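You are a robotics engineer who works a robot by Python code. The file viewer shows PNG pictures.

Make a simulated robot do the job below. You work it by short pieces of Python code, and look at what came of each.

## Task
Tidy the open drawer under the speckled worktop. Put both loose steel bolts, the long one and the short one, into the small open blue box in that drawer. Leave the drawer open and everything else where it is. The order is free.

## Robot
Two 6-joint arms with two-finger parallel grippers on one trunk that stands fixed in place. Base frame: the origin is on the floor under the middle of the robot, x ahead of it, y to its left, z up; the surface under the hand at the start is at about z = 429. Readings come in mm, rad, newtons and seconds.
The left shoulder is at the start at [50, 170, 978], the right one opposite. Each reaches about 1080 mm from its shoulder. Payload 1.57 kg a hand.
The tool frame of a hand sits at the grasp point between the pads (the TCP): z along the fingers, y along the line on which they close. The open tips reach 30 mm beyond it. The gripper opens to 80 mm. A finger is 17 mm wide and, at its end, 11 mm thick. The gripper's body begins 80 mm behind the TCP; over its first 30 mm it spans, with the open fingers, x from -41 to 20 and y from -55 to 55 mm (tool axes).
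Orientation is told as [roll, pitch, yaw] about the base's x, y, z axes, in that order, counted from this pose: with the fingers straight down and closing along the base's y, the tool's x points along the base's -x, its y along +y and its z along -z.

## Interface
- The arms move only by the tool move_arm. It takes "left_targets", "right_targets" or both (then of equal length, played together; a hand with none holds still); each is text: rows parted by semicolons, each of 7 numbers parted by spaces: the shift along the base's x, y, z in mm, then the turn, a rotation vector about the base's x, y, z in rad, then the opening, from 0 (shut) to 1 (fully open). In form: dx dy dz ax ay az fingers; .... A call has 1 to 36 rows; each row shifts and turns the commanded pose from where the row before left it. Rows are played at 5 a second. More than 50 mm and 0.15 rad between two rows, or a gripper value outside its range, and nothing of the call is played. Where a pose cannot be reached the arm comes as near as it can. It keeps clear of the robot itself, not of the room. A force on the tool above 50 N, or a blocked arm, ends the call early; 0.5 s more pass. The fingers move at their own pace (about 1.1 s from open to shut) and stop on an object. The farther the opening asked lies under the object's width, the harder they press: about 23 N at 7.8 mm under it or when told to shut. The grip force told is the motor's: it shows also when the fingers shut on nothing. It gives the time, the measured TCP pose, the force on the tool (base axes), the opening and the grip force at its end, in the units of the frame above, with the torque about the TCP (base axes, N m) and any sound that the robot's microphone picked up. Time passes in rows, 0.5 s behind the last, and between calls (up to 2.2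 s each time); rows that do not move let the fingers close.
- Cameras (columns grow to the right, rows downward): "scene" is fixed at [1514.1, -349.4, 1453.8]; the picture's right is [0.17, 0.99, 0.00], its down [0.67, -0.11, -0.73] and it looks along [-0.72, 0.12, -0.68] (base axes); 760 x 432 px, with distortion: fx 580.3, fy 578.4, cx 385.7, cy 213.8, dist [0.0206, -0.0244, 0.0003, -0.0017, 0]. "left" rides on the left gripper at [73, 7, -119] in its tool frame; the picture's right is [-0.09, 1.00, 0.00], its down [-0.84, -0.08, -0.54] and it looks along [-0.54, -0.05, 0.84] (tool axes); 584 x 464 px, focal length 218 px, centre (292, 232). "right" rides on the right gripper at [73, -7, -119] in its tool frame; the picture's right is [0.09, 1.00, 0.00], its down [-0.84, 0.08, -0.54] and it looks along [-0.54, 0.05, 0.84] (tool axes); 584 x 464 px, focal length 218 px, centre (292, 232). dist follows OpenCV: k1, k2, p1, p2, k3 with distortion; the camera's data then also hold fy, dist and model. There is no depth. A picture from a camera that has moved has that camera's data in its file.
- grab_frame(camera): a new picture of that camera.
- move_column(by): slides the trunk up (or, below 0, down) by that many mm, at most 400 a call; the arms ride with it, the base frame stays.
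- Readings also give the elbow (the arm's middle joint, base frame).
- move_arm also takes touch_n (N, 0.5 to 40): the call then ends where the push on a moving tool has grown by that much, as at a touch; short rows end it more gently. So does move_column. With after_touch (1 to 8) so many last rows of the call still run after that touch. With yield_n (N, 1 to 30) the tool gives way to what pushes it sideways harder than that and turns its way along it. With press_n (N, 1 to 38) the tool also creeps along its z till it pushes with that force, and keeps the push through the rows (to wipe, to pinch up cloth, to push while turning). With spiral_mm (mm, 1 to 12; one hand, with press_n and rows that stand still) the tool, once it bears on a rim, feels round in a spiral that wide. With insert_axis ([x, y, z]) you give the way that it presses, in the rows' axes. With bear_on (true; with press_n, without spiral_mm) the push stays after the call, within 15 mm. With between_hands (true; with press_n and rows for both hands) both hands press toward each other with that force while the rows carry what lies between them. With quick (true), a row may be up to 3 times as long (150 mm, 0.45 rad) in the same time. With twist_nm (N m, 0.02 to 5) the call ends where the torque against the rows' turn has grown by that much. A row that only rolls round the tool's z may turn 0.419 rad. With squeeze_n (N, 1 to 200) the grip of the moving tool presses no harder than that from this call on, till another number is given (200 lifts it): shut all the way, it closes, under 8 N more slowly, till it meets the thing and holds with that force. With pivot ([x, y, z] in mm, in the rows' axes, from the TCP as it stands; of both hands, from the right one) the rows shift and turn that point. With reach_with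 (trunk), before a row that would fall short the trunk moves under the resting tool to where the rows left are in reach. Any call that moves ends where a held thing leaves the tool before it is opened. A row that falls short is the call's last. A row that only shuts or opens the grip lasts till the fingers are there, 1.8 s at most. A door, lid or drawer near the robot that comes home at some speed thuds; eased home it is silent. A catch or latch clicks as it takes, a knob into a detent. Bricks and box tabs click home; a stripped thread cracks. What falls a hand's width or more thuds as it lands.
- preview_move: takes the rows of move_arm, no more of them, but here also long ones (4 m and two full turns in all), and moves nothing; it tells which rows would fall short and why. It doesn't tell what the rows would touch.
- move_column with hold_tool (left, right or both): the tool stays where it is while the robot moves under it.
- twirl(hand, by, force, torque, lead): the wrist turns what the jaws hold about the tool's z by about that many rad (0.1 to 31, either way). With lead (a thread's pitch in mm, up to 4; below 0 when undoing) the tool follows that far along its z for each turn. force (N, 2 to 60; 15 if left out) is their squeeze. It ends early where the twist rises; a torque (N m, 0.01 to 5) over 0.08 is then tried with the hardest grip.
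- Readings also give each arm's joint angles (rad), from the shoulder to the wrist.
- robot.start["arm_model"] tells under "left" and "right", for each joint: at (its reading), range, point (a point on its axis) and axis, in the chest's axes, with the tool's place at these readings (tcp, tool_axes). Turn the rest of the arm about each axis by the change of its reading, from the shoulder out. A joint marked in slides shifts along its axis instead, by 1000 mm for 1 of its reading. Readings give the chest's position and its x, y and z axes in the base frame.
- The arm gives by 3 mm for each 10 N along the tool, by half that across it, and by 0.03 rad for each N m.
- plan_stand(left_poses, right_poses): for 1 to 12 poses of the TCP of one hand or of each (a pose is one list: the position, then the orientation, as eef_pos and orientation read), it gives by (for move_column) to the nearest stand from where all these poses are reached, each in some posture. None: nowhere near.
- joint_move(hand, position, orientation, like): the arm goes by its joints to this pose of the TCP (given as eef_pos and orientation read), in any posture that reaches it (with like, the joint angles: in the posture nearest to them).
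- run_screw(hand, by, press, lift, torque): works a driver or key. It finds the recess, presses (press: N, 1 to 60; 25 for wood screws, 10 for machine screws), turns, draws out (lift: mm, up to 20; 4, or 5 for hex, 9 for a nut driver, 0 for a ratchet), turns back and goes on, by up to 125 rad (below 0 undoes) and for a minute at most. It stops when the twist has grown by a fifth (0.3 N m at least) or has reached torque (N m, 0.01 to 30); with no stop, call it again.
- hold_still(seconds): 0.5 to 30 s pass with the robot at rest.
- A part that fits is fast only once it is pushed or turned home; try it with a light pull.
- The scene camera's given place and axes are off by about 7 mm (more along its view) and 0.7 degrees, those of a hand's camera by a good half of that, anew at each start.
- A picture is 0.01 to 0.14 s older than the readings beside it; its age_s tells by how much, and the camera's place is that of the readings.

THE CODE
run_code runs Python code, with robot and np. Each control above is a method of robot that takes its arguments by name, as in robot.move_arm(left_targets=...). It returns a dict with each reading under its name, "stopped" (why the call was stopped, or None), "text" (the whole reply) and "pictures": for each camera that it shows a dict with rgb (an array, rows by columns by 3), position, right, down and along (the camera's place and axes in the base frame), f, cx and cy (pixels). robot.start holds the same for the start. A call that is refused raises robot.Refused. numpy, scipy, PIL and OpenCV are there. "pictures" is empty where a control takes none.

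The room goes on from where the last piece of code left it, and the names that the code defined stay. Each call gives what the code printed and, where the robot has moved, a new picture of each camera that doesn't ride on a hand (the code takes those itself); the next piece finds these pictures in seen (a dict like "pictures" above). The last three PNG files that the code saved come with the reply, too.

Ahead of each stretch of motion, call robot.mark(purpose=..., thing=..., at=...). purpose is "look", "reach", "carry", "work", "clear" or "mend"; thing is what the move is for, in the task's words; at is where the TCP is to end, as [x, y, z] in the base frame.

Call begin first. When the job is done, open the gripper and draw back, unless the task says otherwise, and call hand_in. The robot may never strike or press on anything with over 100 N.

Request:
begin()

```text
The code runs in /workdir/runs/start0.
time_s: 0.0
left_eef_pos: [792.3, 169.1, 757.4]
left_orientation: [-0.001, 0.0, -0.001]
left_wrist_force: [0.5, 0.0, -0.8]
left_torque: [0.0, 0.0, 0.0]
left_grip_width: 79.9
left_grasp_force: 0.0
left_joint angles: [0.0, 0.0, 0.162, 0.18, 0.0, -1.571, 0.0]
left_elbow: [694.1, 170.4, 978.2]
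right_eef_pos: [412.4, -504.3, 757.0]
right_orientation: [-0.001, 0.001, -0.001]
right_wrist_force: [0.9, 0.9, 0.5]
right_torque: [0.0, -0.03, 0.01]
right_grip_width: 80.1
right_grasp_force: 0.0
right_joint angles: [0.744, 0.0, 0.045, 0.045, 0.0, -1.569, -0.744]
right_elbow: [336.9, -435.1, 977.6]
trunk travel left (down, up): [-483.0, 487.0]
chest position: [0.4, -0.3, 978.3]
chest axes: [[1.0, 0.0, -0.0004], [0.0, 1.0, 0.0005], [0.0004, -0.0005, 1.0]]
at 0 s; pictures: scene
```

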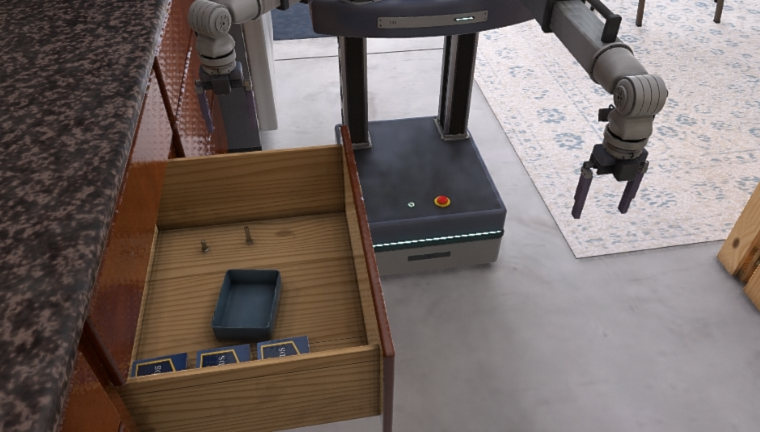

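```python
from PIL import Image
import cv2
print(robot.start.keys())
print(robot.start['arm_model'])
P={}
for c in ['scene','left','right']:
    r=robot.grab_frame(camera=c)
    p=r['pictures'][c]; P[c]=p
    print(c,{k:v for k,v in p.items() if k!='rgb'})
im=Image.fromarray(P['scene']['rgb'])
im.crop((110,120,410,432)).resize((1200,1248),Image.LANCZOS).save('a.png')
Image.fromarray(P['right']['rgb']).resize((1168,928),Image.LANCZOS).save('b.png')
Image.fromarray(P['left']['rgb']).save('c.png')
```

```text
dict_keys(['stopped', 'text', 'time_s', 'left_eef_pos', 'left_orientation', 'left_wrist_force', 'left_torque', 'left_grip_width', 'left_grasp_force', 'left_joint angles', 'left_elbow', 'right_eef_pos', 'right_orientation', 'right_wrist_force', 'right_torque', 'right_grip_width', 'right_grasp_force', 'right_joint angles', 'right_elbow', 'trunk travel left (down, up)', 'chest position', 'chest axes', 'pictures', 'arm_model'])
{'left': {'at': [0.0, 0.0, 0.16214, 0.18029, 0.0, -1.57097, 0.0], 'range': [[-1.8675, 1.8675], [0.0, 0.0], [0.0, 0.24435], [0.0, 0.24435], [-2.86234, 2.86234], [-2.00713, 2.00713], [-3.00197, 3.00197]], 'point': [[49.6, 170.4, -109.4], [49.6, 170.4, 0.6], [491.8, 170.4, 0.8], [692.1, 170.4, 0.9], [692.1, 170.4, 0.9], [792.1, 170.4, 1.0], [792.2, 170.4, -64.0]], 'axis': [[-0.0004, 0.0005, 1.0], [0.0, 0.0, 0.0], [1.0, 0.0, 0.0004], [1.0, 0.0, 0.0004], [-1.0, 0.0, -0.0004], [0.0, -1.0, 0.0004], [-0.0004, 0.0004, 1.0]], 'slides': [False, False, True, True, False, False, False], 'tcp': [792.2, 170.4, -219.0], 'tool_axes': [[-1.0, 0.0, -0.0004], [0.0, 1.0, -0.0004], [0.0004, -0.0004, -1.0]]}, 'right': {'at': [0.74386, 0.0, 0.04608, 0.0459, -0.0007, -1.56957, -0.74334], 'range': [[-1.8675, 1.8675], [0.0, 0.0], [0.0, 0.24435], [0.0, 0.24435], [-2.86234, 2.86234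], [-2.00713, 2.00713], [-3.00197, 3.00197]], 'point': [[49.6, -169.6, -109.2], [49.6, -169.6, 0.8], [289.5, -390.3, 1.0], [338.0, -435.0, 1.0], [338.0, -435.0, 1.0], [411.6, -502.7, 1.1], [411.7, -502.8, -63.9]], 'axis': [[0.0004, -0.0005, -1.0], [0.0, 0.0, 0.0], [0.7359, -0.6771, 0.0006], [0.7359, -0.6771, 0.0006], [0.7359, -0.6771, 0.0006], [-0.6771, -0.7359, 0.0008], [0.0008, -0.0018, -1.0]], 'slides': [False, False, True, True, False, False, False], 'tcp': [411.8, -503.1, -218.9], 'tool_axes': [[-1.0, 0.0005, -0.0008], [0.0005, 1.0, -0.0018], [0.0008, -0.0018, -1.0]]}}
scene {'position': array([1514.1, -349.4, 1453.8]), 'right': array([0.1689, 0.9856, 0.    ]), 'down': array([ 0.6688, -0.1146, -0.7346]), 'along': array([-0.7241,  0.1241, -0.6785]), 'f': 580.3, 'cx': 385.7, 'cy': 213.8, 'fy': 578.4, 'dist': array([ 0.0206, -0.0244,  0.0003, -0.0017,  0.    ]), 'model': 'radial', 'age_s': 0.091}
left {'position': array([719.6, 176.1, 876.5]), 'right': array([9.310e-02, 9.957e-01, 3.000e-04]), 'down': array([ 0.8366, -0.0784,  0.5422]), 'along': array([ 0.5399, -0.0503, -0.8403]), 'f': 217.8, 'cx': 292.0, 'cy': 232.0, 'age_s': 0.021}
right {'position': array([ 339.5, -510. ,  877.5]), 'right': array([-9.150e-02,  9.958e-01,  5.000e-04]), 'down': array([0.8373, 0.0767, 0.5414]), 'along': array([ 0.5391,  0.05  , -0.8408]), 'f': 217.8, 'cx': 292.0, 'cy': 232.0, 'age_s': 0.035}
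at 0 s; pictures: a.png, b.png, c.png
```

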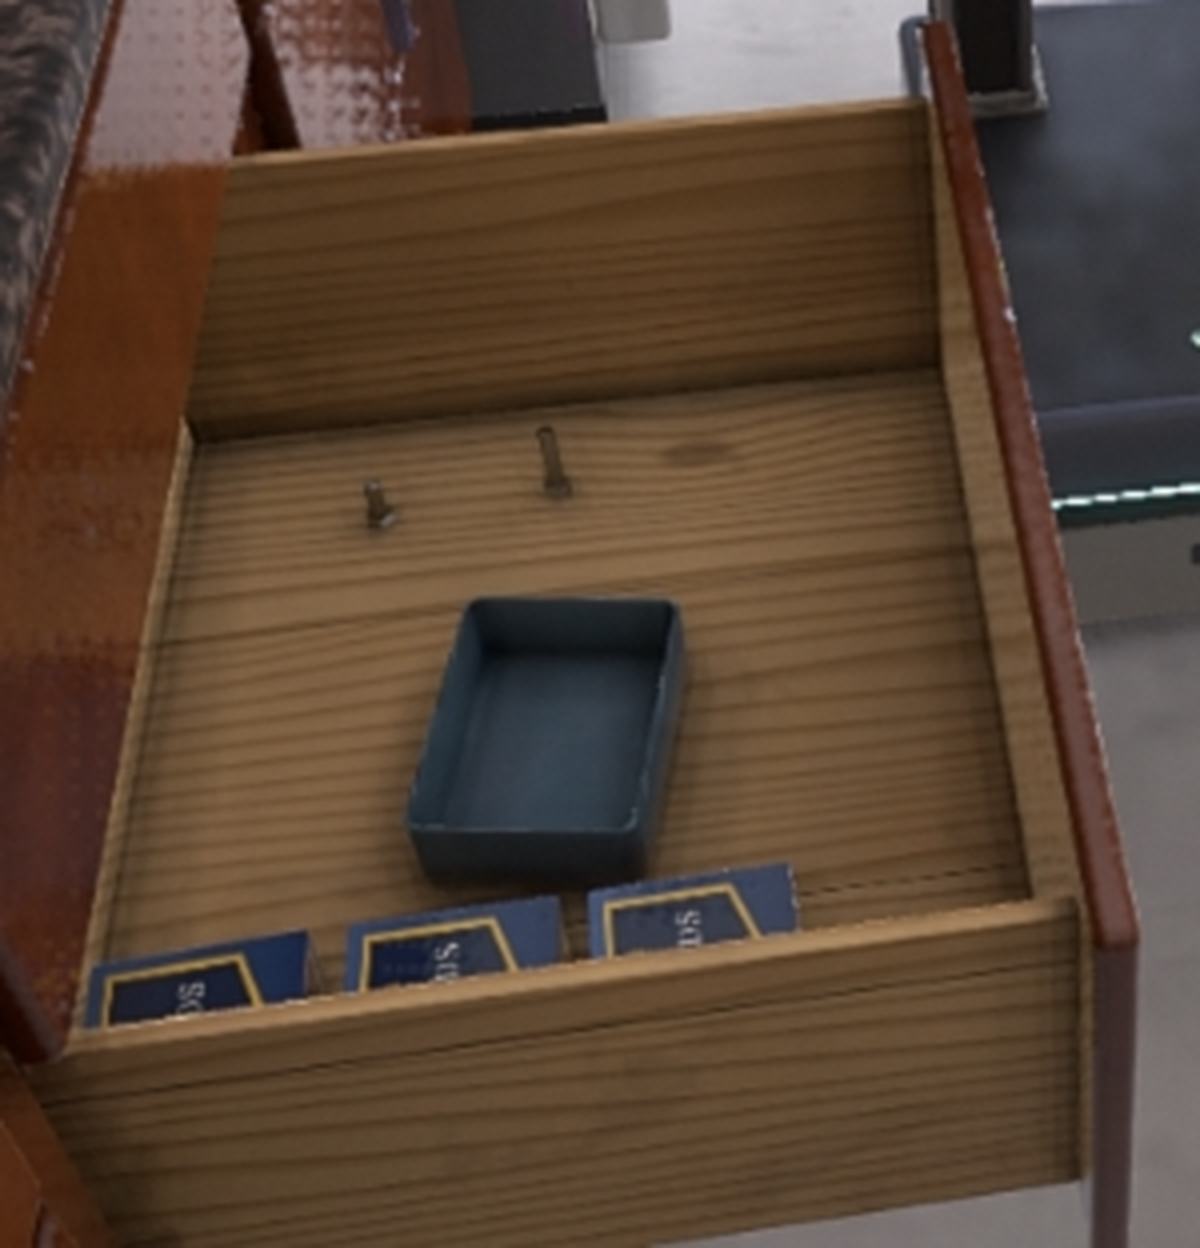

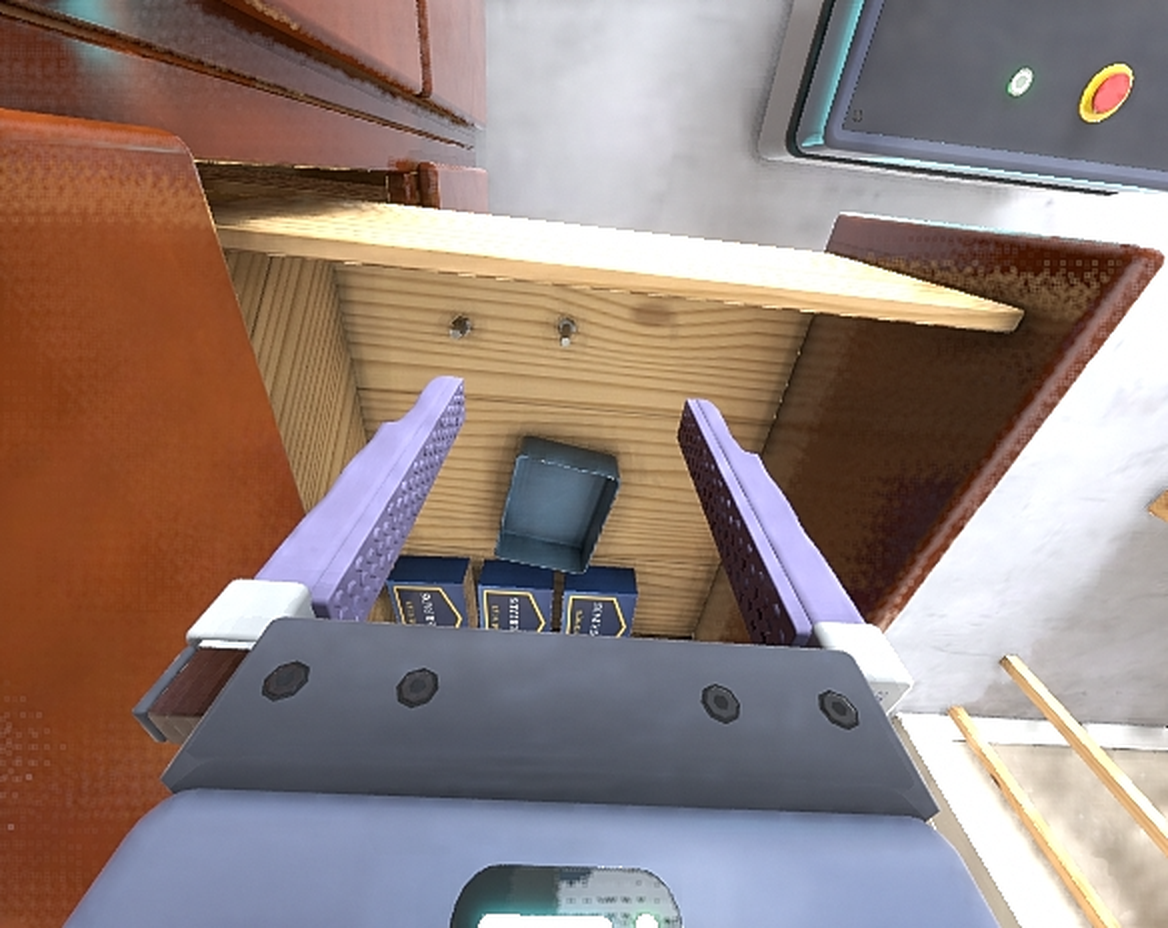

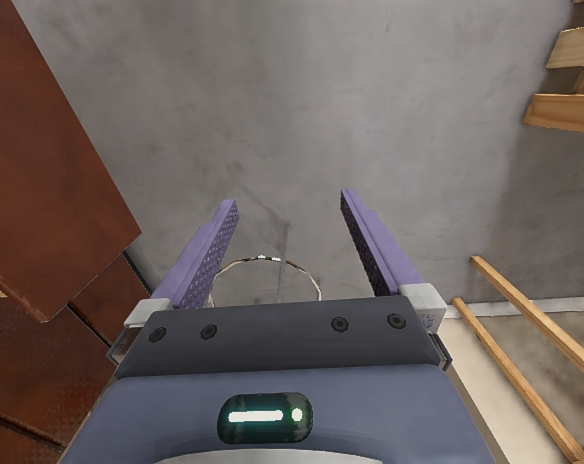

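```python
def ray(p,u,v):
    fx=p['f']; fy=p.get('fy',fx)
    if 'dist' in p:
        K=np.array([[fx,0,p['cx']],[0,fy,p['cy']],[0,0,1.]])
        x,y=cv2.undistortPoints(np.array([[[u,v]]],float),K,np.array(p['dist'],float))[0,0]
    else:
        x=(u-p['cx'])/fx;y=(v-p['cy'])/fy
    d=np.array(p['along'])+x*np.array(p['right'])+y*np.array(p['down'])
    return np.array(p['position'],float),d/np.linalg.norm(d)
def onz(p,u,v,z):
    o,d=ray(p,u,v); return o+d*(z-o[2])/d[2]
def tri(*a):
    A=np.zeros((3,3));b=np.zeros(3);R=[ray(*x) for x in a]
    for o,d in R:
        M=np.eye(3)-np.outer(d,d);A+=M;b+=M@o
    X=np.linalg.solve(A,b)
    return X.round(1),[round(float(np.linalg.norm(np.cross(X-o,d))),1) for o,d in R]
def proj(p,X):
    v=np.array(X,float)-p['position']; z=v@p['along']; x=v@p['right']/z; y=v@p['down']/z
    if 'dist' in p:
        k1,k2,p1,p2,k3=p['dist'];r2=x*x+y*y;s=1+k1*r2+k2*r2*r2+k3*r2**3
        x,y=x*s+2*p1*x*y+p2*(r2+2*x*x),y*s+p1*(r2+2*y*y)+2*p2*x*y
    return np.array([p['cx']+p['f']*x,p['cy']+p.get('fy',p['f'])*y])
def zoom(p,box,s,name):
    from PIL import ImageDraw
    im=Image.fromarray(p['rgb']).crop(box).resize(((box[2]-box[0])*s,(box[3]-box[1])*s),Image.BICUBIC)
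    d=ImageDraw.Draw(im)
    st=10 if s>=6 else 20
    for u in range((box[0]//st+1)*st,box[2],st):
        x=(u-box[0]+.5)*s; d.line([x,0,x,8],fill=(255,255,0)); d.text((x+2,8),str(u),fill=(255,255,0))
    for v in range((box[1]//st+1)*st,box[3],st):
        y=(v-box[1]+.5)*s; d.line([0,y,8,y],fill=(255,255,0)); d.text((10,y-4),str(v),fill=(255,255,0))
    im.save(name)
zoom(P['scene'],(190,215,270,265),14,'a.png')
zoom(P['right'],(215,140,305,190),13,'b.png')
zoom(P['right'],(180,200,330,325),8,'c.png')
```

```text
at 0 s; pictures: a.png, b.png, c.png
```

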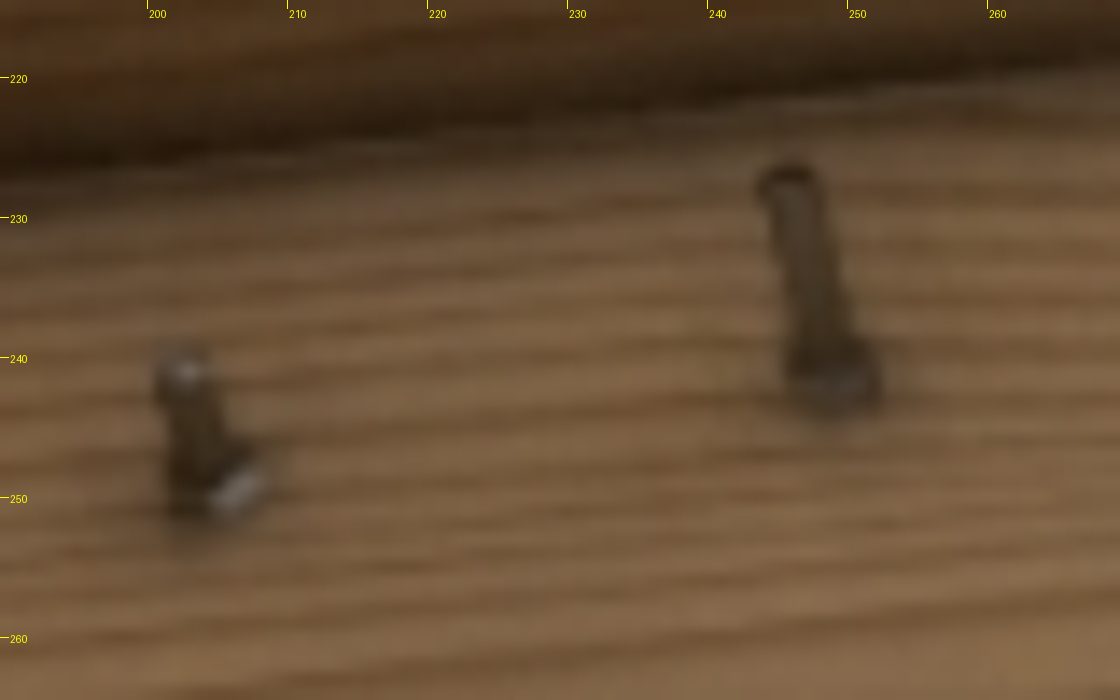

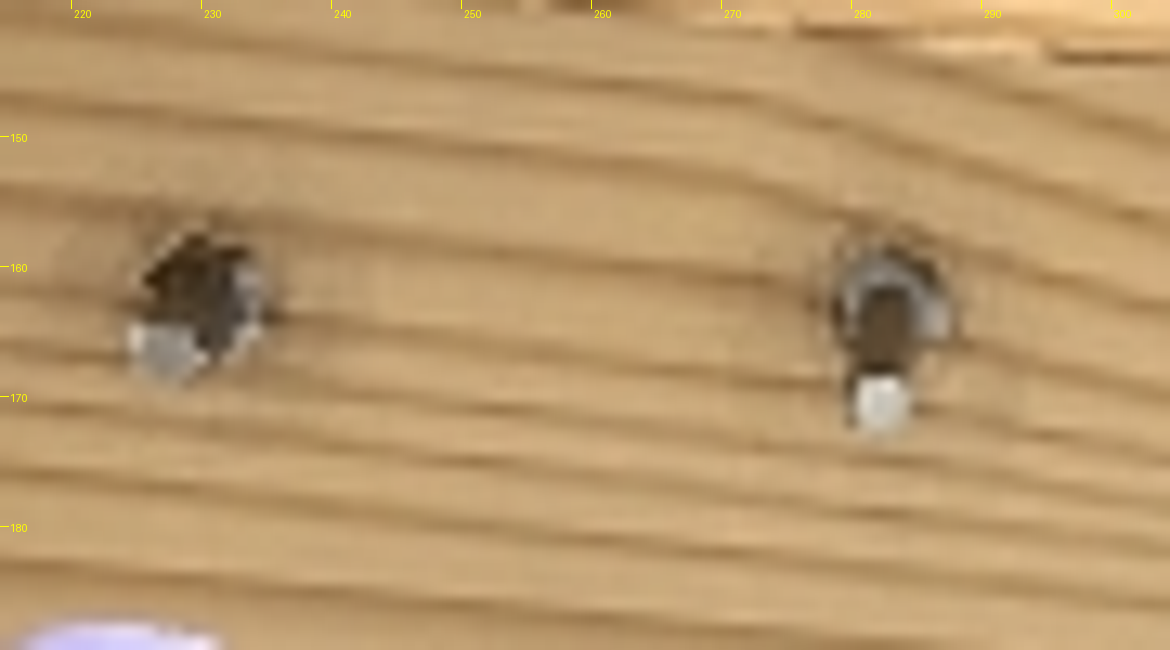

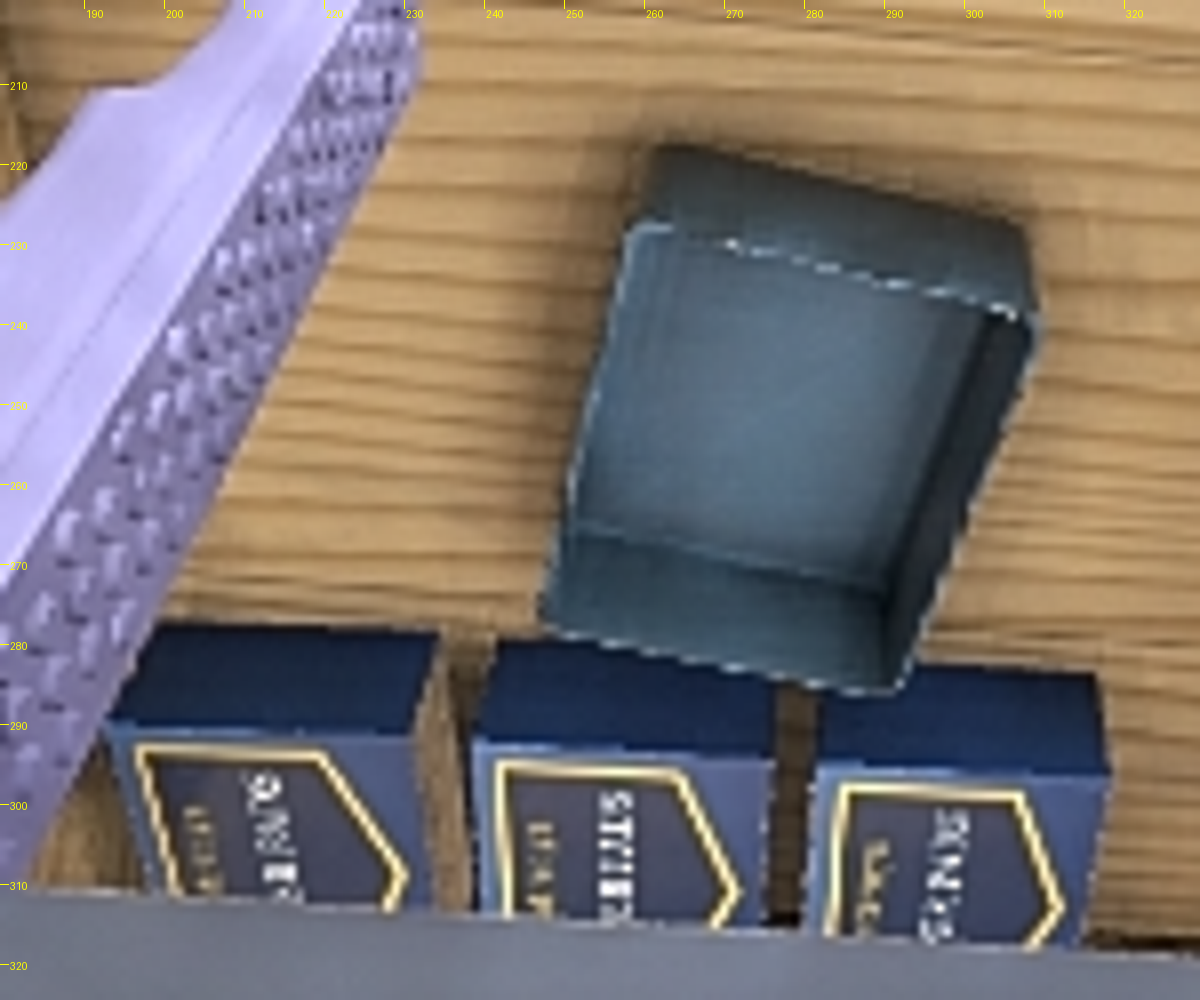

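```python
S=P['scene'];R=P['right']
def T(n,s,r): print(n,*tri((S,*s),(R,*r)))
T('long top',(245.7,227.5),(282.3,170.5))
T('long foot',(249,241.8),(283,162.7))
T('short top',(202.5,241),(227.3,166.5))
T('short foot',(204.8,249.3),(230.3,162))
f=lambda x,y:(110+(x+.5)/4-.5,120+(y+.5)/4-.5)
g=lambda x,y:((x+.5)/2-.5,(y+.5)/2-.5)
T('box rim near -y',f(470,600),(258.5,228.3))
T('box rim near +y',f(680,602),(309,239.3))
T('box rim far -y',f(410,826),(247,277.5))
T('box rim far +y',f(636,830),(291.5,286))
T('drawer floor corner near -y',f(195,442),g(333,263))
T('drawer floor corner near +y',f(942,370),g(812,315))
T('drawer side top +y',f(925,103),g(1022,318))
T('front top near',f(935,25),g(1160,258))
T('knot',f(700,453),g(652,316))
for n,s,r in [('long',(249,241.8),(283,162.7)),('short',(204.8,249.3),(230.3,162))]:
    print(n,onz(S,*s,432),onz(R,*r,432))
zoom(S,(0,0,400,432),3,'a.png')
```

```text
long top [ 462.9 -514.2  477. ] [2.2, 2.2]
long foot [ 462.2 -514.5  426.9] [2.5, 2.5]
short top [ 470.9 -619.7  457.4] [2.8, 2.8]
short foot [ 470.3 -620.6  428.1] [3.0, 3.0]
box rim near -y [ 593.2 -555.7  476.5] [3.5, 3.5]
box rim near +y [ 613.7 -441.4  474. ] [4.7, 4.7]
box rim far -y [ 744.  -582.7  474.8] [4.5, 4.5]
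box rim far +y [ 766.2 -468.2  473.3] [3.7, 3.7]
drawer floor corner near -y [ 417.8 -724.1  460. ] [0.2, 0.2]
drawer floor corner near +y [ 423.  -274.   448.2] [8.0, 8.0]
drawer side top +y [ 379.4 -263.7  631.4] [0.2, 0.2]
front top near [ 344.  -251.5  663.2] [0.9, 0.9]
knot [ 444.6 -427.7  425.2] [3.7, 3.7]
long [ 467.238523   -511.21304413  432.        ] [ 461.0754771  -516.83950758  432.        ]
short [ 475.02971631 -616.48533544  432.        ] [ 469.38939144 -622.69723592  432.        ]
at 0 s; pictures: a.png
```

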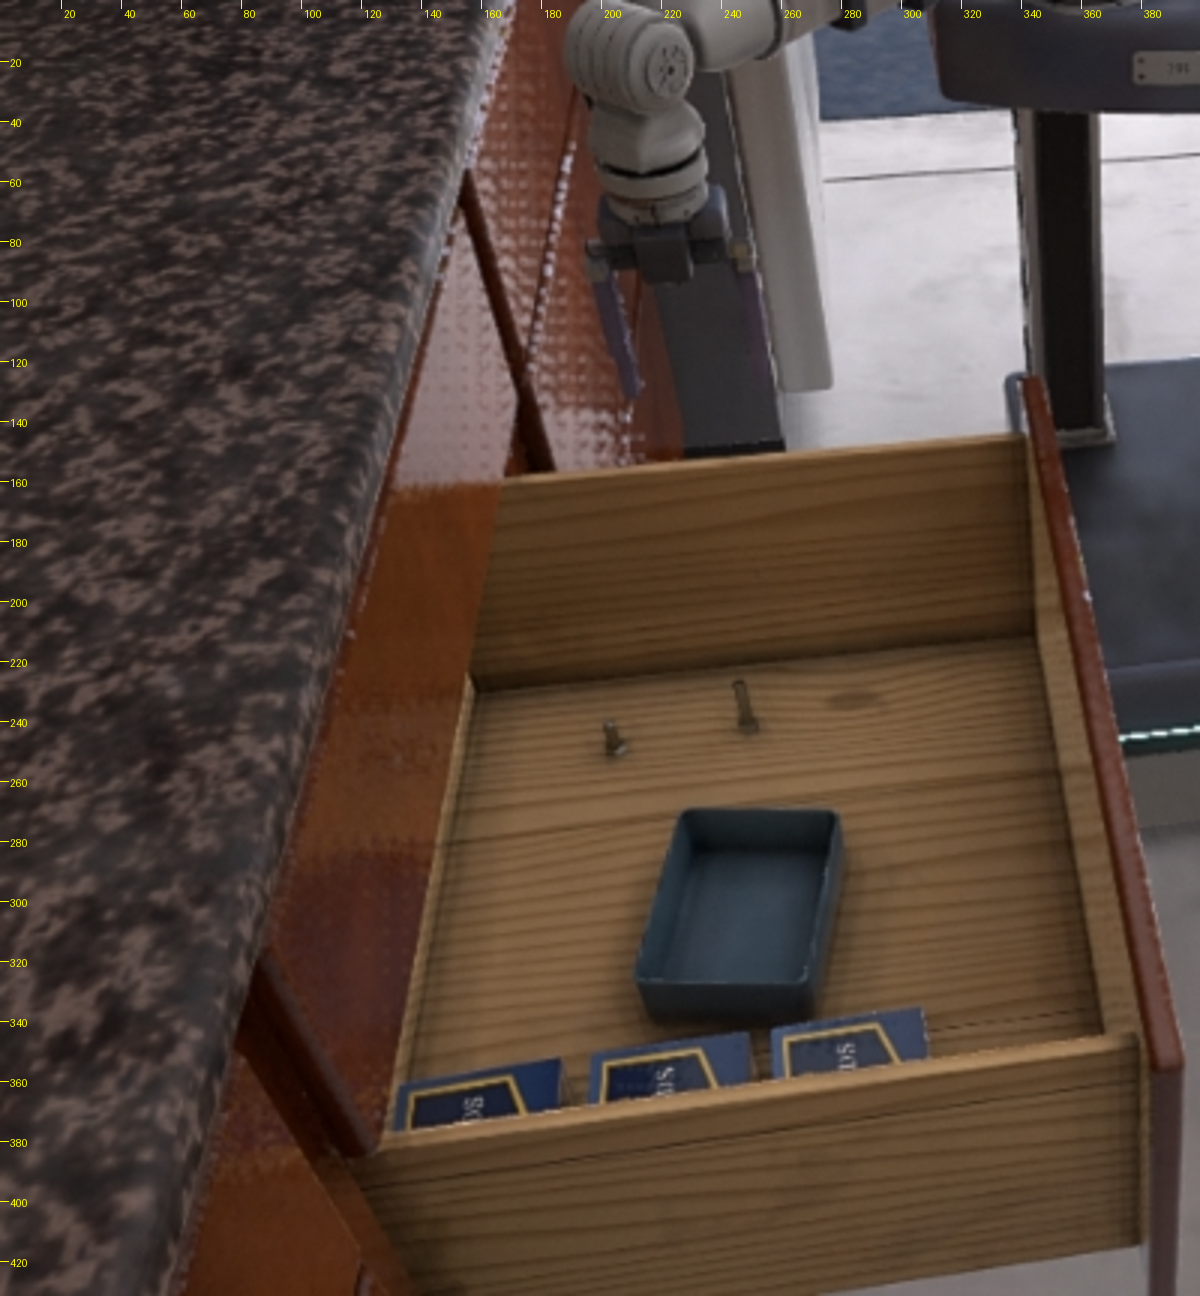

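```python
def linefit(*views):
    N=[];D=[]
    for p,a,b in views:
        o,d1=ray(p,*a);_,d2=ray(p,*b);n=np.cross(d1,d2);n/=np.linalg.norm(n);N.append(n);D.append(n@o)
    return np.array(N),np.array(D)
def at_x(N,D,x):
    yz=np.linalg.solve(N[:,1:],D-N[:,0]*x);return np.r_[x,yz].round(1)
h=lambda x,y:((x+.5)/3-.5,(y+.5)/3-.5)
N,D=linefit((S,h(503,482),h(388,1130)),(R,g(195,170),g(303,505)))
print('upper front bottom edge',at_x(N,D,400),at_x(N,D,800))
for n,uv in [('near wall top a',h(505,482)),('near wall top b',h(1025,437)),('far wall top a',h(390,1133)),('far wall top b',h(1135,1035))]:
    print(n,onz(S,*uv,631).round(1))
for n,uv in [('near wall top in a',g(222,247)),('near wall top in b',g(1012,331)),('near wall top out a',g(216,228)),('near wall top out b',g(1024,310))]:
    print(n,onz(R,*uv,631).round(1))
for n,uv in [('floor near a',h(478,690)),('floor near b',h(1035,637)),('floor +y',h(1105,1033))]:
    print(n,onz(S,*uv,428).round(1))
for z in (860,880,900,920):
    print('worktop edge',z,onz(S,*h(510,0),z).round(1),onz(S,*h(160,1296),z).round(1))
print('front top',onz(S,*h(1035,378),663).round(1),onz(S,*h(1168,1065),663).round(1))
for rows in ['0 0 -50 0 0 0 1','0 0 -290 0 0 0 1','50 -10 0 0 0 1.57 1','50 -10 0 0 0 -1.57 1','50 -10 0 0 0 3.0 1','50 -10 0 0 0 -3.0 1']:
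    print(rows,robot.preview_move(right_targets=rows)['text'])
zoom(S,(470,0,720,240),5,'a.png')
zoom(S,(140,0,400,170),5,'b.png')
```

```text
upper front bottom edge [ 400.  -635.8  707.5] [ 800.  -636.8  707.8]
near wall top a [ 370.7 -663.9  631. ]
near wall top b [ 379.  -262.6  631. ]
far wall top a [ 946.9 -665.7  631. ]
far wall top b [ 953.7 -266.4  631. ]
near wall top in a [ 383.2 -691.2  631. ]
near wall top in b [ 386.7 -264.1  631. ]
near wall top out a [ 374.7 -691.1  631. ]
near wall top out b [ 375.3 -264.6  631. ]
floor near a [ 381.1 -734.6  428. ]
floor near b [ 394.4 -266.3  428. ]
floor +y [ 810.2 -266.2  428. ]
worktop edge 860 [   9.8 -638.2  860. ] [1159.1 -648.   860. ]
worktop edge 880 [  60.5 -628.5  880. ] [1171. -638.  880.]
worktop edge 900 [ 111.1 -618.8  900. ] [1183.  -627.9  900. ]
worktop edge 920 [ 161.8 -609.1  920. ] [1195.  -617.9  920. ]
front top [ 344.8 -249.   663. ] [ 997.  -255.4  663. ]
0 0 -50 0 0 0 1 right hand would fall short: row 1 (row 1: the arm can't take that pose from this posture; short by 50.0 mm and 0.0 rad; the last pose is in reach with the trunk moved by -50.0 mm; with reach_with the robot looks for a place from which the rows are in reach)
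0 0 -290 0 0 0 1 right hand would fall short: row 1 (row 1: the arm can't take that pose from this posture; short by 290.0 mm and 0.0 rad; no clear posture reaches the last pose from here; with reach_with the robot looks for a place from which the rows are in reach)
50 -10 0 0 0 1.57 1 every row is in reach
50 -10 0 0 0 -1.57 1 every row is in reach
50 -10 0 0 0 3.0 1 right hand would fall short: row 1 (row 1: joint 6 at its end (1 is at the shoulder); short by 11.0 mm and 0.681 rad; another posture of the arm reaches the last pose; with reach_with the robot looks for a place from which the rows are in reach)
50 -10 0 0 0 -3.0 1 every row is in reach
at 0 s; pictures: scene, a.png, b.png
```

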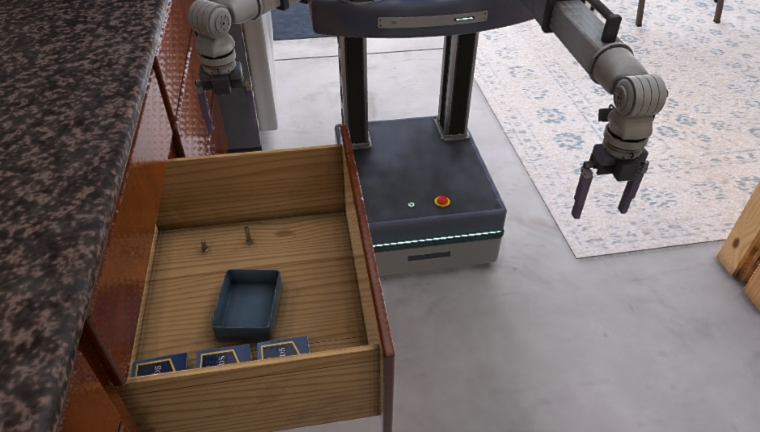

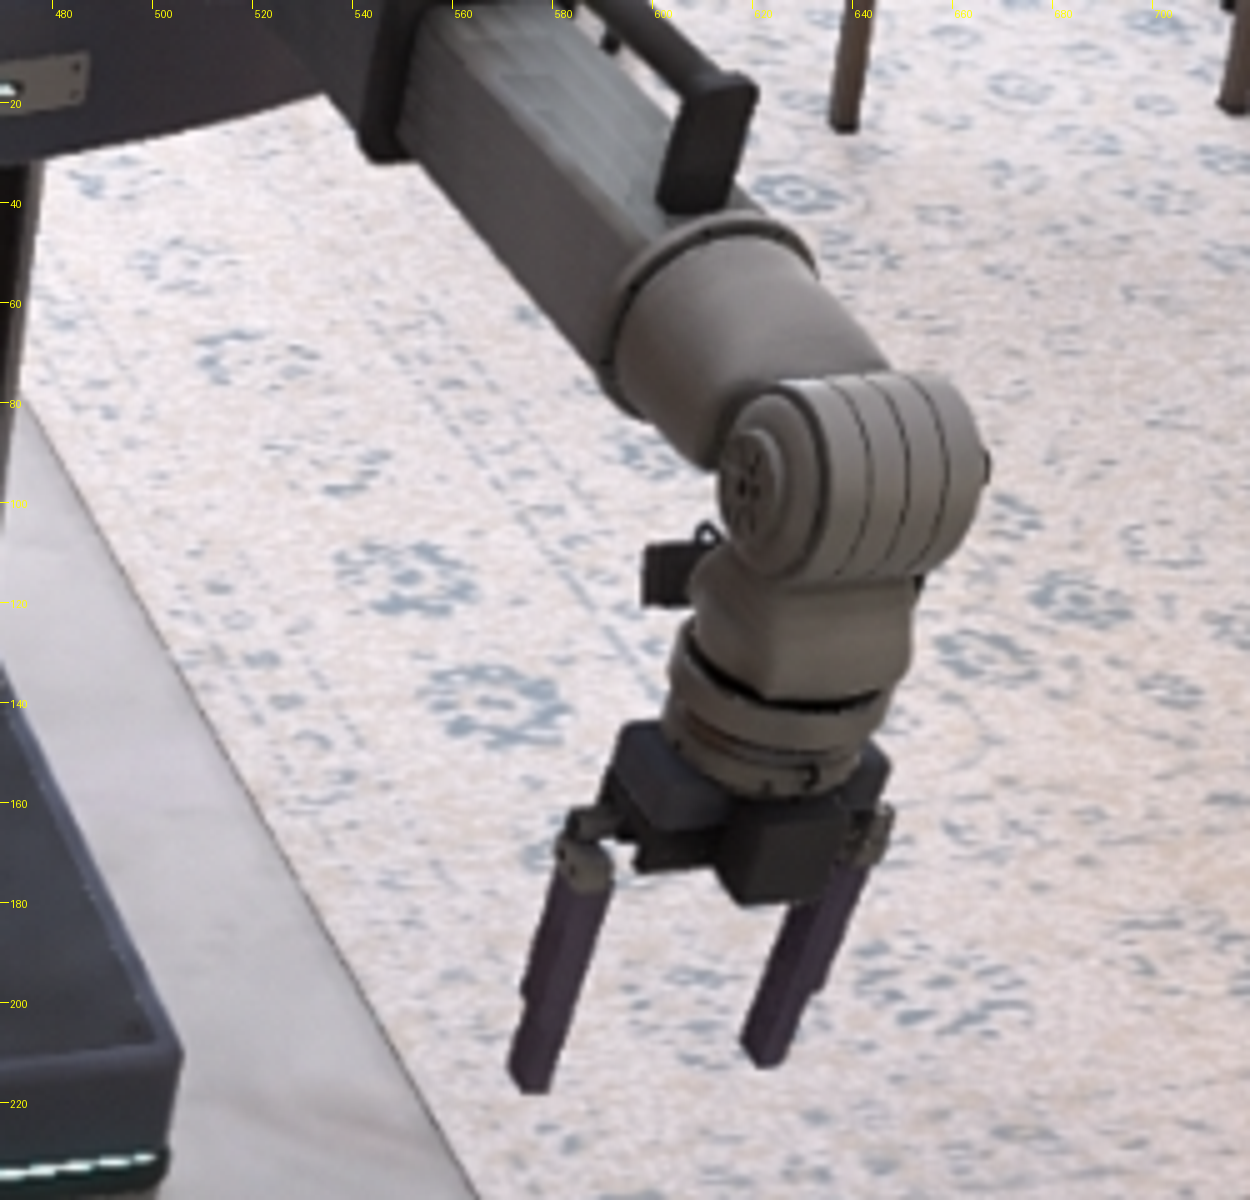

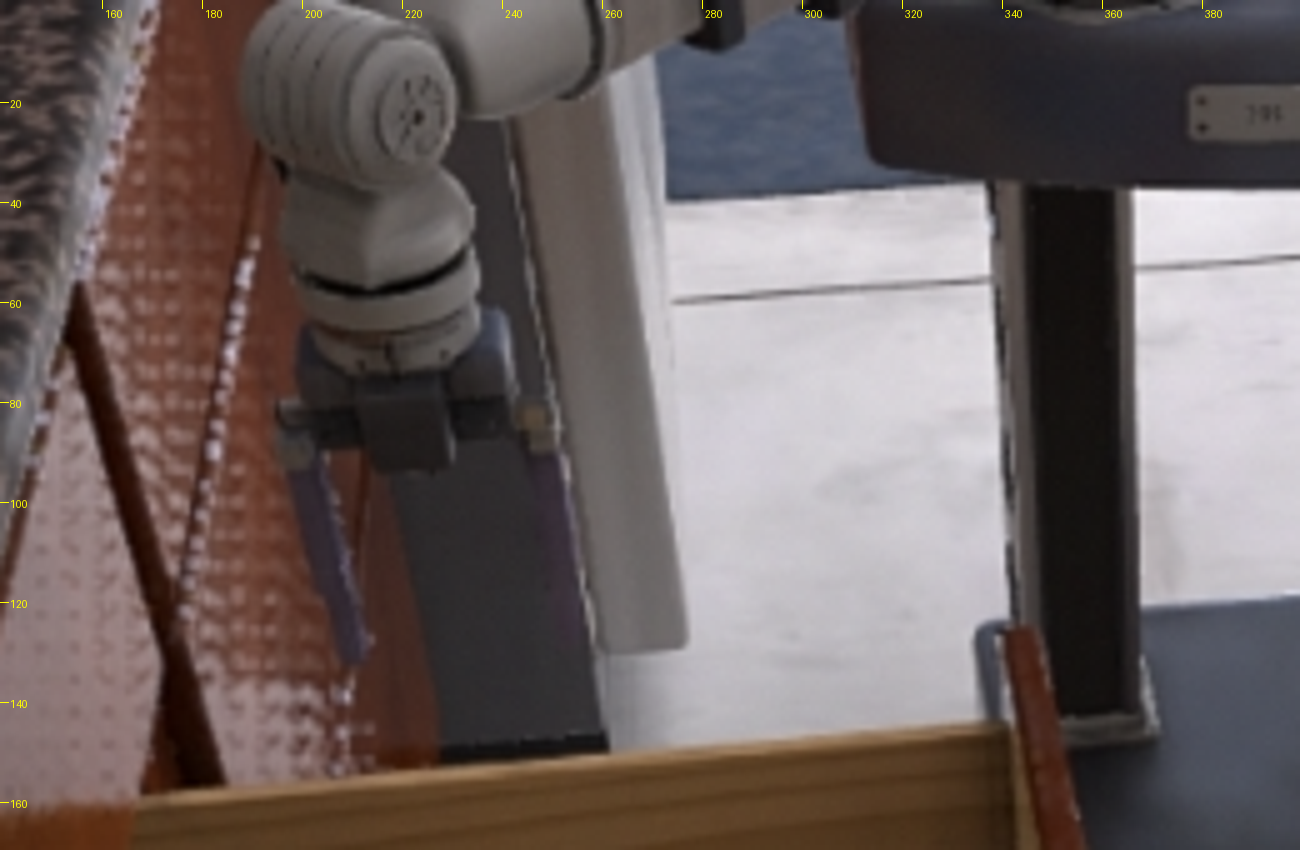

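```python
from PIL import ImageDraw
from scipy.spatial.transform import Rotation as Rot
def onx(p,u,v,x):
    o,d=ray(p,u,v); return o+d*(x-o[0])/d[0]
T('upper front near bottom corner',(172,128),g(190,145))
print('far bottom corner',onx(S,*h(380,1152),997),onz(S,*h(380,1152),666))
print('R edge',onz(R,*g(195,170),666),onz(R,*g(303,505),666))
def overlay(p,box,s,name,segs=(),pts=()):
    zoom(p,box,s,name);im=Image.open(name);d=ImageDraw.Draw(im)
    t=lambda X:tuple((proj(p,X)-box[:2]+.5)*s)
    for a,b,c in segs:d.line([t(a),t(b)],fill=c,width=1)
    for a,c in pts:
        x,y=t(a);d.ellipse([x-3,y-3,x+3,y+3],outline=c)
    im.save(name)
def circ(c,a,b,r,col):
    c,a,b=map(np.array,(c,a,b));q=[c+r*(np.cos(t)*a+np.sin(t)*b) for t in np.linspace(0,2*np.pi,33)]
    return [(q[i],q[i+1],col) for i in range(32)]
segs=[]
segs+=circ((692,170,978),(0,1,0),(0,0,1),40,'red')
segs+=circ((792,170-35,978),(1,0,0),(0,0,1),30,'red')+circ((792,170+35,978),(1,0,0),(0,0,1),30,'red')
for sy,sz in [(-1,-1),(-1,1),(1,1)]:
    segs.append(((490,170+30*sy,978+30*sz),(690,170+30*sy,978+30*sz),'cyan'))
    segs.append(((330,170+40*sy,978+40*sz),(490,170+40*sy,978+40*sz),'lime'))
pts=[((792.3,169.1+45*s,727.4),'red') for s in(-1,1)]
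overlay(S,(470,0,720,240),5,'a.png',segs,pts)
def toolR(o): return Rot.from_euler('xyz',o).as_matrix()@np.diag([-1.,1,-1])
st=robot.start
Rt=toolR(st['right_orientation']);tp=np.array(st['right_eef_pos'])
segs=[]
for s in(-1,1):
    c=[tp+Rt@np.array([x,s*y,30]) for x,y in [(8.5,40),(8.5,51),(-8.5,51),(-8.5,40)]]
    segs+=[(c[i],c[(i+1)%4],'red') for i in range(4)]
    segs+=[(tp+Rt@np.array([x,s*40,30]),tp+Rt@np.array([x,s*40,-70]),'red') for x in(8.5,-8.5)]
overlay(R,(110,170,450,340),4,'b.png',segs)
```

```text
upper front near bottom corner [ 340.6 -641.5  698.1] [0.0, 0.0]
far bottom corner [ 997.         -646.54137773  689.0617927 ] [ 981.40609755 -655.50210807  666.        ]
R edge [ 349.10651401 -666.31454172  666.        ] [ 520.32081992 -666.83303259  666.        ]
at 0 s; pictures: a.png, b.png
```

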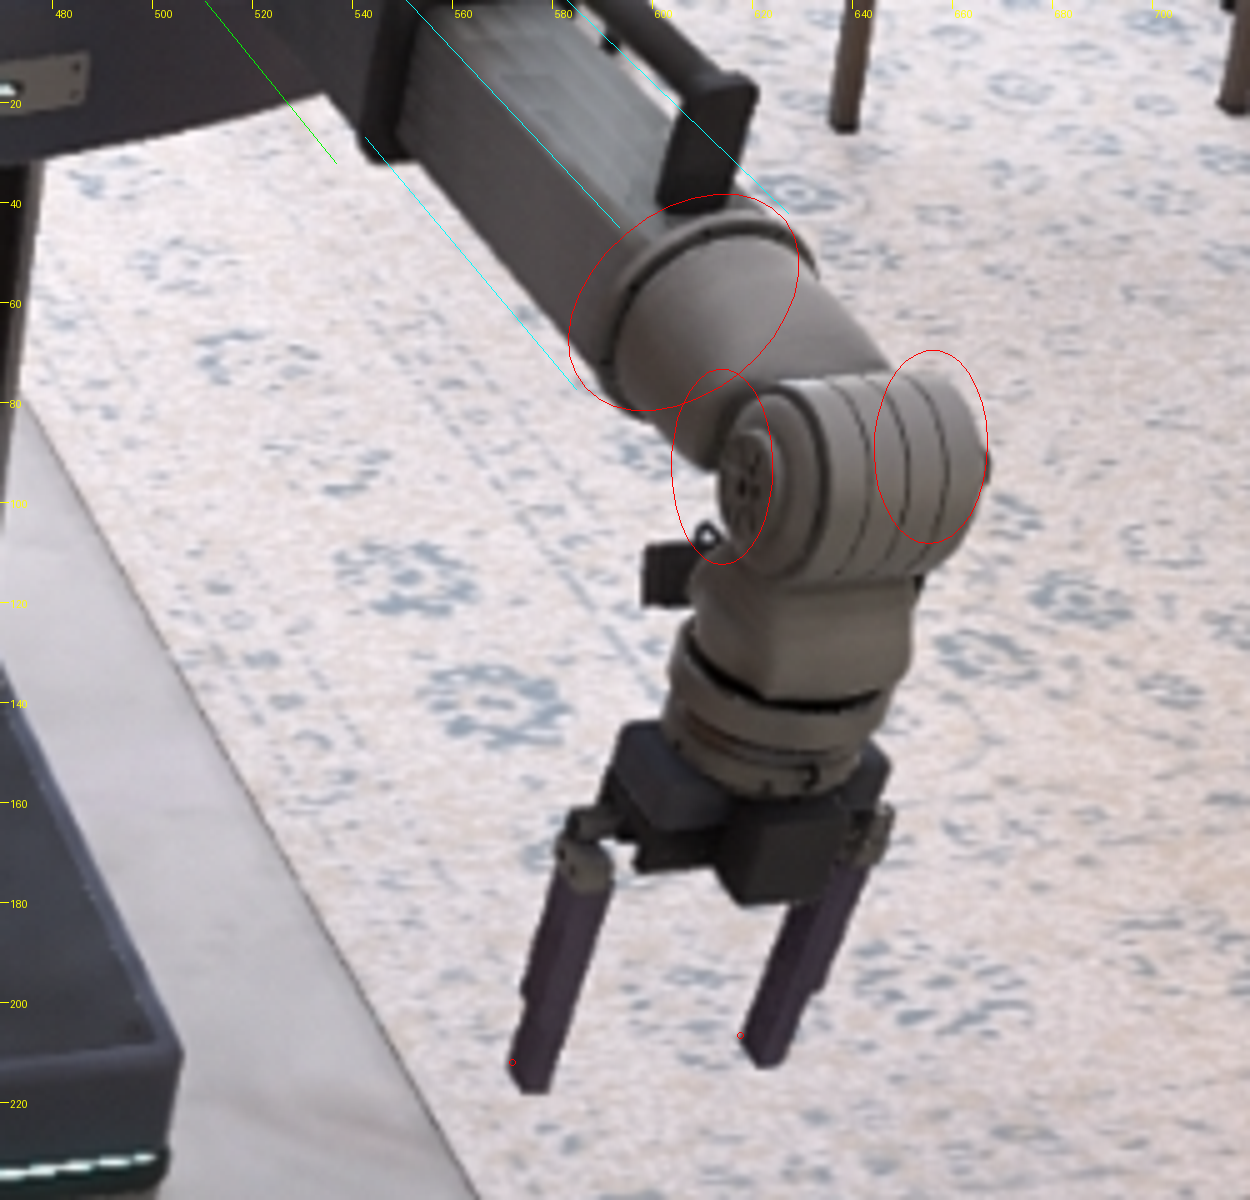

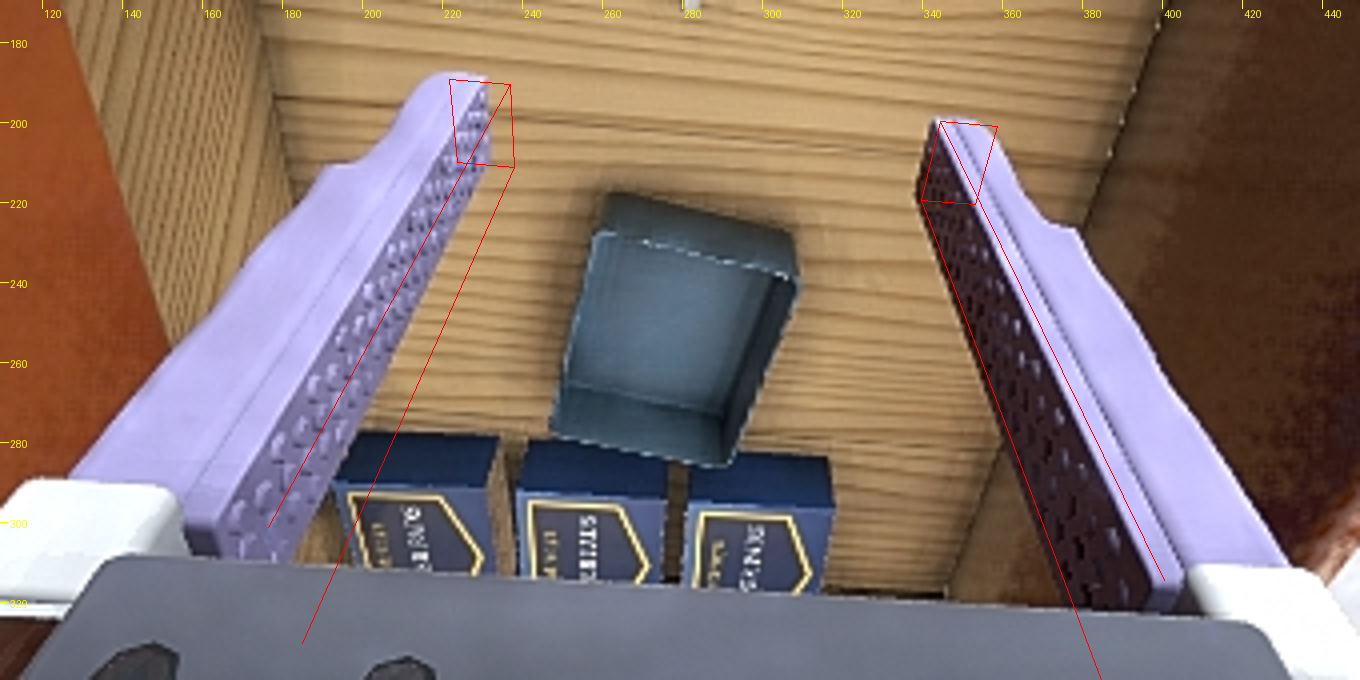

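```python
last=dict(robot.start)
def pose(r=None):
    r=r or last
    return np.array(r['right_eef_pos'],float),toolR(r['right_orientation'])
def rows_for(dp,rv,g0,g1,n):
    t=np.linspace(0,1,n+1); s=0.5*t+0.5*(3*t**2-2*t**3); ds=np.diff(s)
    return ';'.join(' '.join('%.4f'%v for v in [*(np.array(dp)*d),*(np.array(rv)*d),g0+(g1-g0)*s[i+1]]) for i,d in enumerate(ds))
def show(r):
    global last; last=r
    print({k:r[k] for k in r if k.startswith('right_') or k in('stopped','time_s','chest position')})
    for l in r['text'].split('\n'):
        if 'sound' in l.lower() or 'short' in l.lower(): print(l)
V=[dict(p=R,tp=np.array(st['right_eef_pos']),Rt=toolR(st['right_orientation']),w=80.1)]
def snap():
    r=robot.grab_frame(camera='right');p=r['pictures']['right'];tp,Rt=pose()
    V.append(dict(p=p,tp=tp,Rt=Rt,w=last['right_grip_width']));print('view',len(V)-1,p['position']);return p
robot.mark(purpose='reach',thing='long steel bolt',at=[462,-513,487])
rows=rows_for([462-412.4,-513+504.3,0],[0,0,-np.pi/2],1,0.5,14)
print(robot.preview_move(right_targets=rows)['text'])
show(robot.move_arm(right_targets=rows))
p=snap();Image.fromarray(p['rgb']).resize((1168,928),Image.LANCZOS).save('a.png')
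```

```text
every row is in reach
{'stopped': None, 'time_s': 3.8, 'right_eef_pos': [462.8, -514.0, 757.1], 'right_orientation': [-0.005, 0.004, -1.566], 'right_wrist_force': [0.1, -0.6, -0.1], 'right_torque': [0.0, 0.01, -0.02], 'right_grip_width': 40.0, 'right_grasp_force': 0.0, 'right_joint angles': [0.695, 0.0, 0.068, 0.068, 0.0, -1.576, 0.873], 'right_elbow': [387.5, -448.7, 976.7], 'chest position': [0.5, -0.4, 978.3]}
view 1 [ 454.8 -440.2  877.5]
at 4 s; pictures: scene, a.png
```

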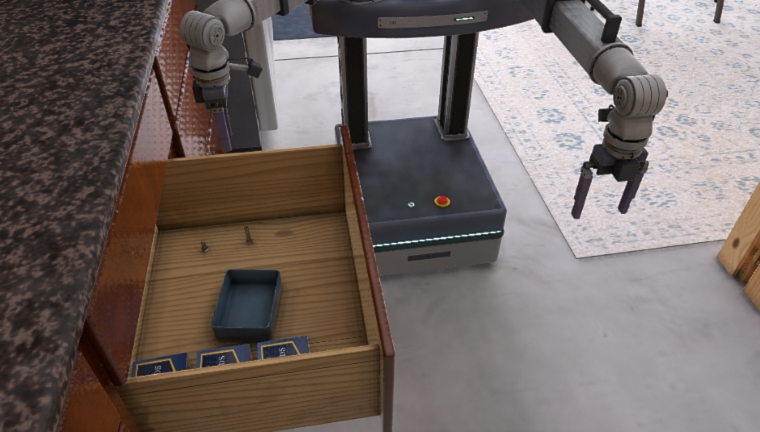

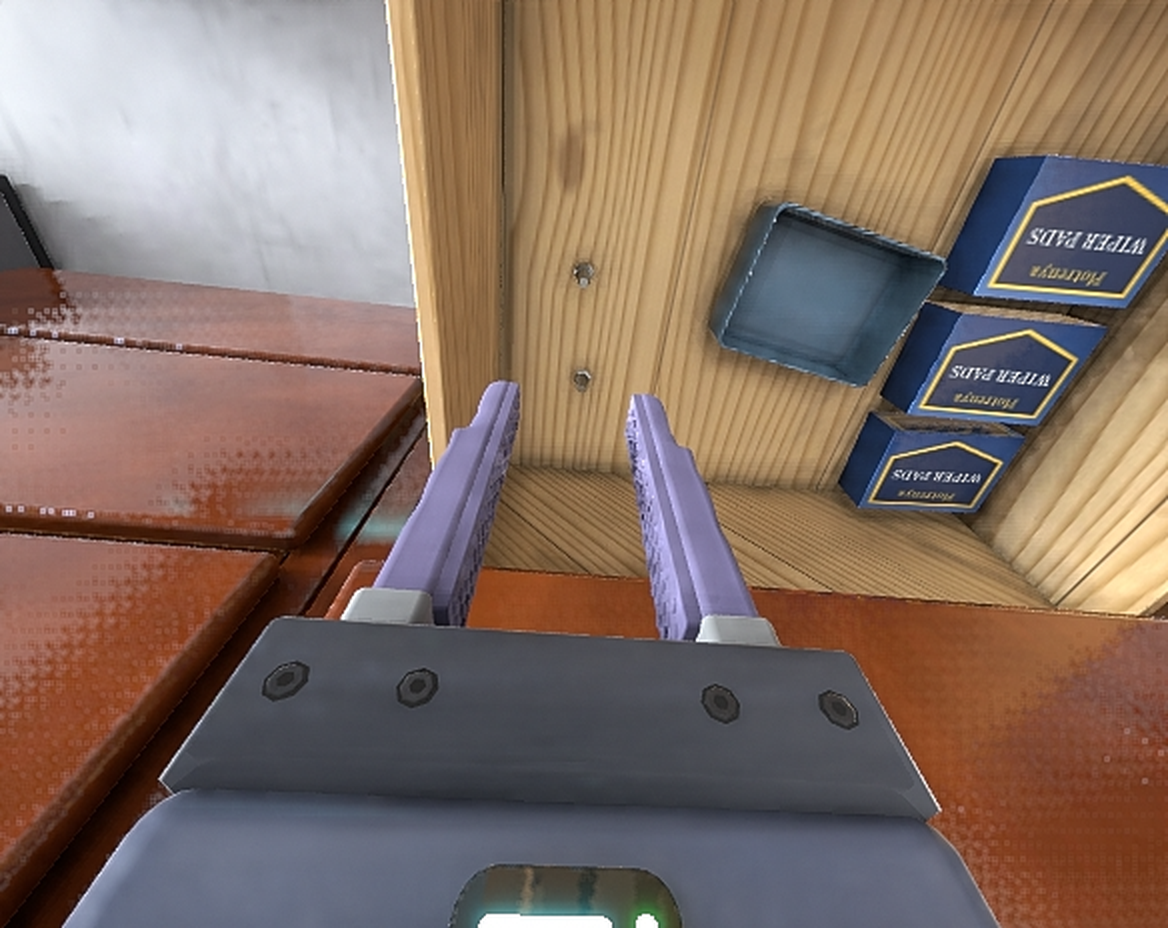

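```python
R1=V[1]['p']
zoom(R1,(265,120,325,205),13,'a.png')
zoom(R1,(340,85,490,210),8,'b.png')
zoom(R1,(120,150,350,330),5,'c.png')
N,D=linefit((R,g(195,170),g(303,505)),(R1,g(490,568),g(1140,616)))
print('upper front bottom edge',at_x(N,D,400),at_x(N,D,800))
N,D=linefit((S,h(503,482),h(388,1130)),(R1,g(490,568),g(1140,616)))
print('upper front bottom edge',at_x(N,D,400),at_x(N,D,800))
N,D=linefit((R,g(222,247),g(1012,331)),(R1,g(413,0),g(448,440)))
def at_y(N,D,y):
    xz=np.linalg.solve(N[:,[0,2]],D-N[:,1]*y);return np.r_[xz[0],y,xz[1]].round(1)
print('near wall inner top edge',at_y(N,D,-400),at_y(N,D,-600))
```

```text
upper front bottom edge [ 400.  -671.9  658.6] [ 800.  -675.8  655. ]
upper front bottom edge [ 400.  -644.9  684.2] [ 800.  -646.5  682.7]
near wall inner top edge [ 383.1 -400.   644.5] [ 382.1 -600.   641.4]
at 4 s; pictures: a.png, b.png, c.png
```

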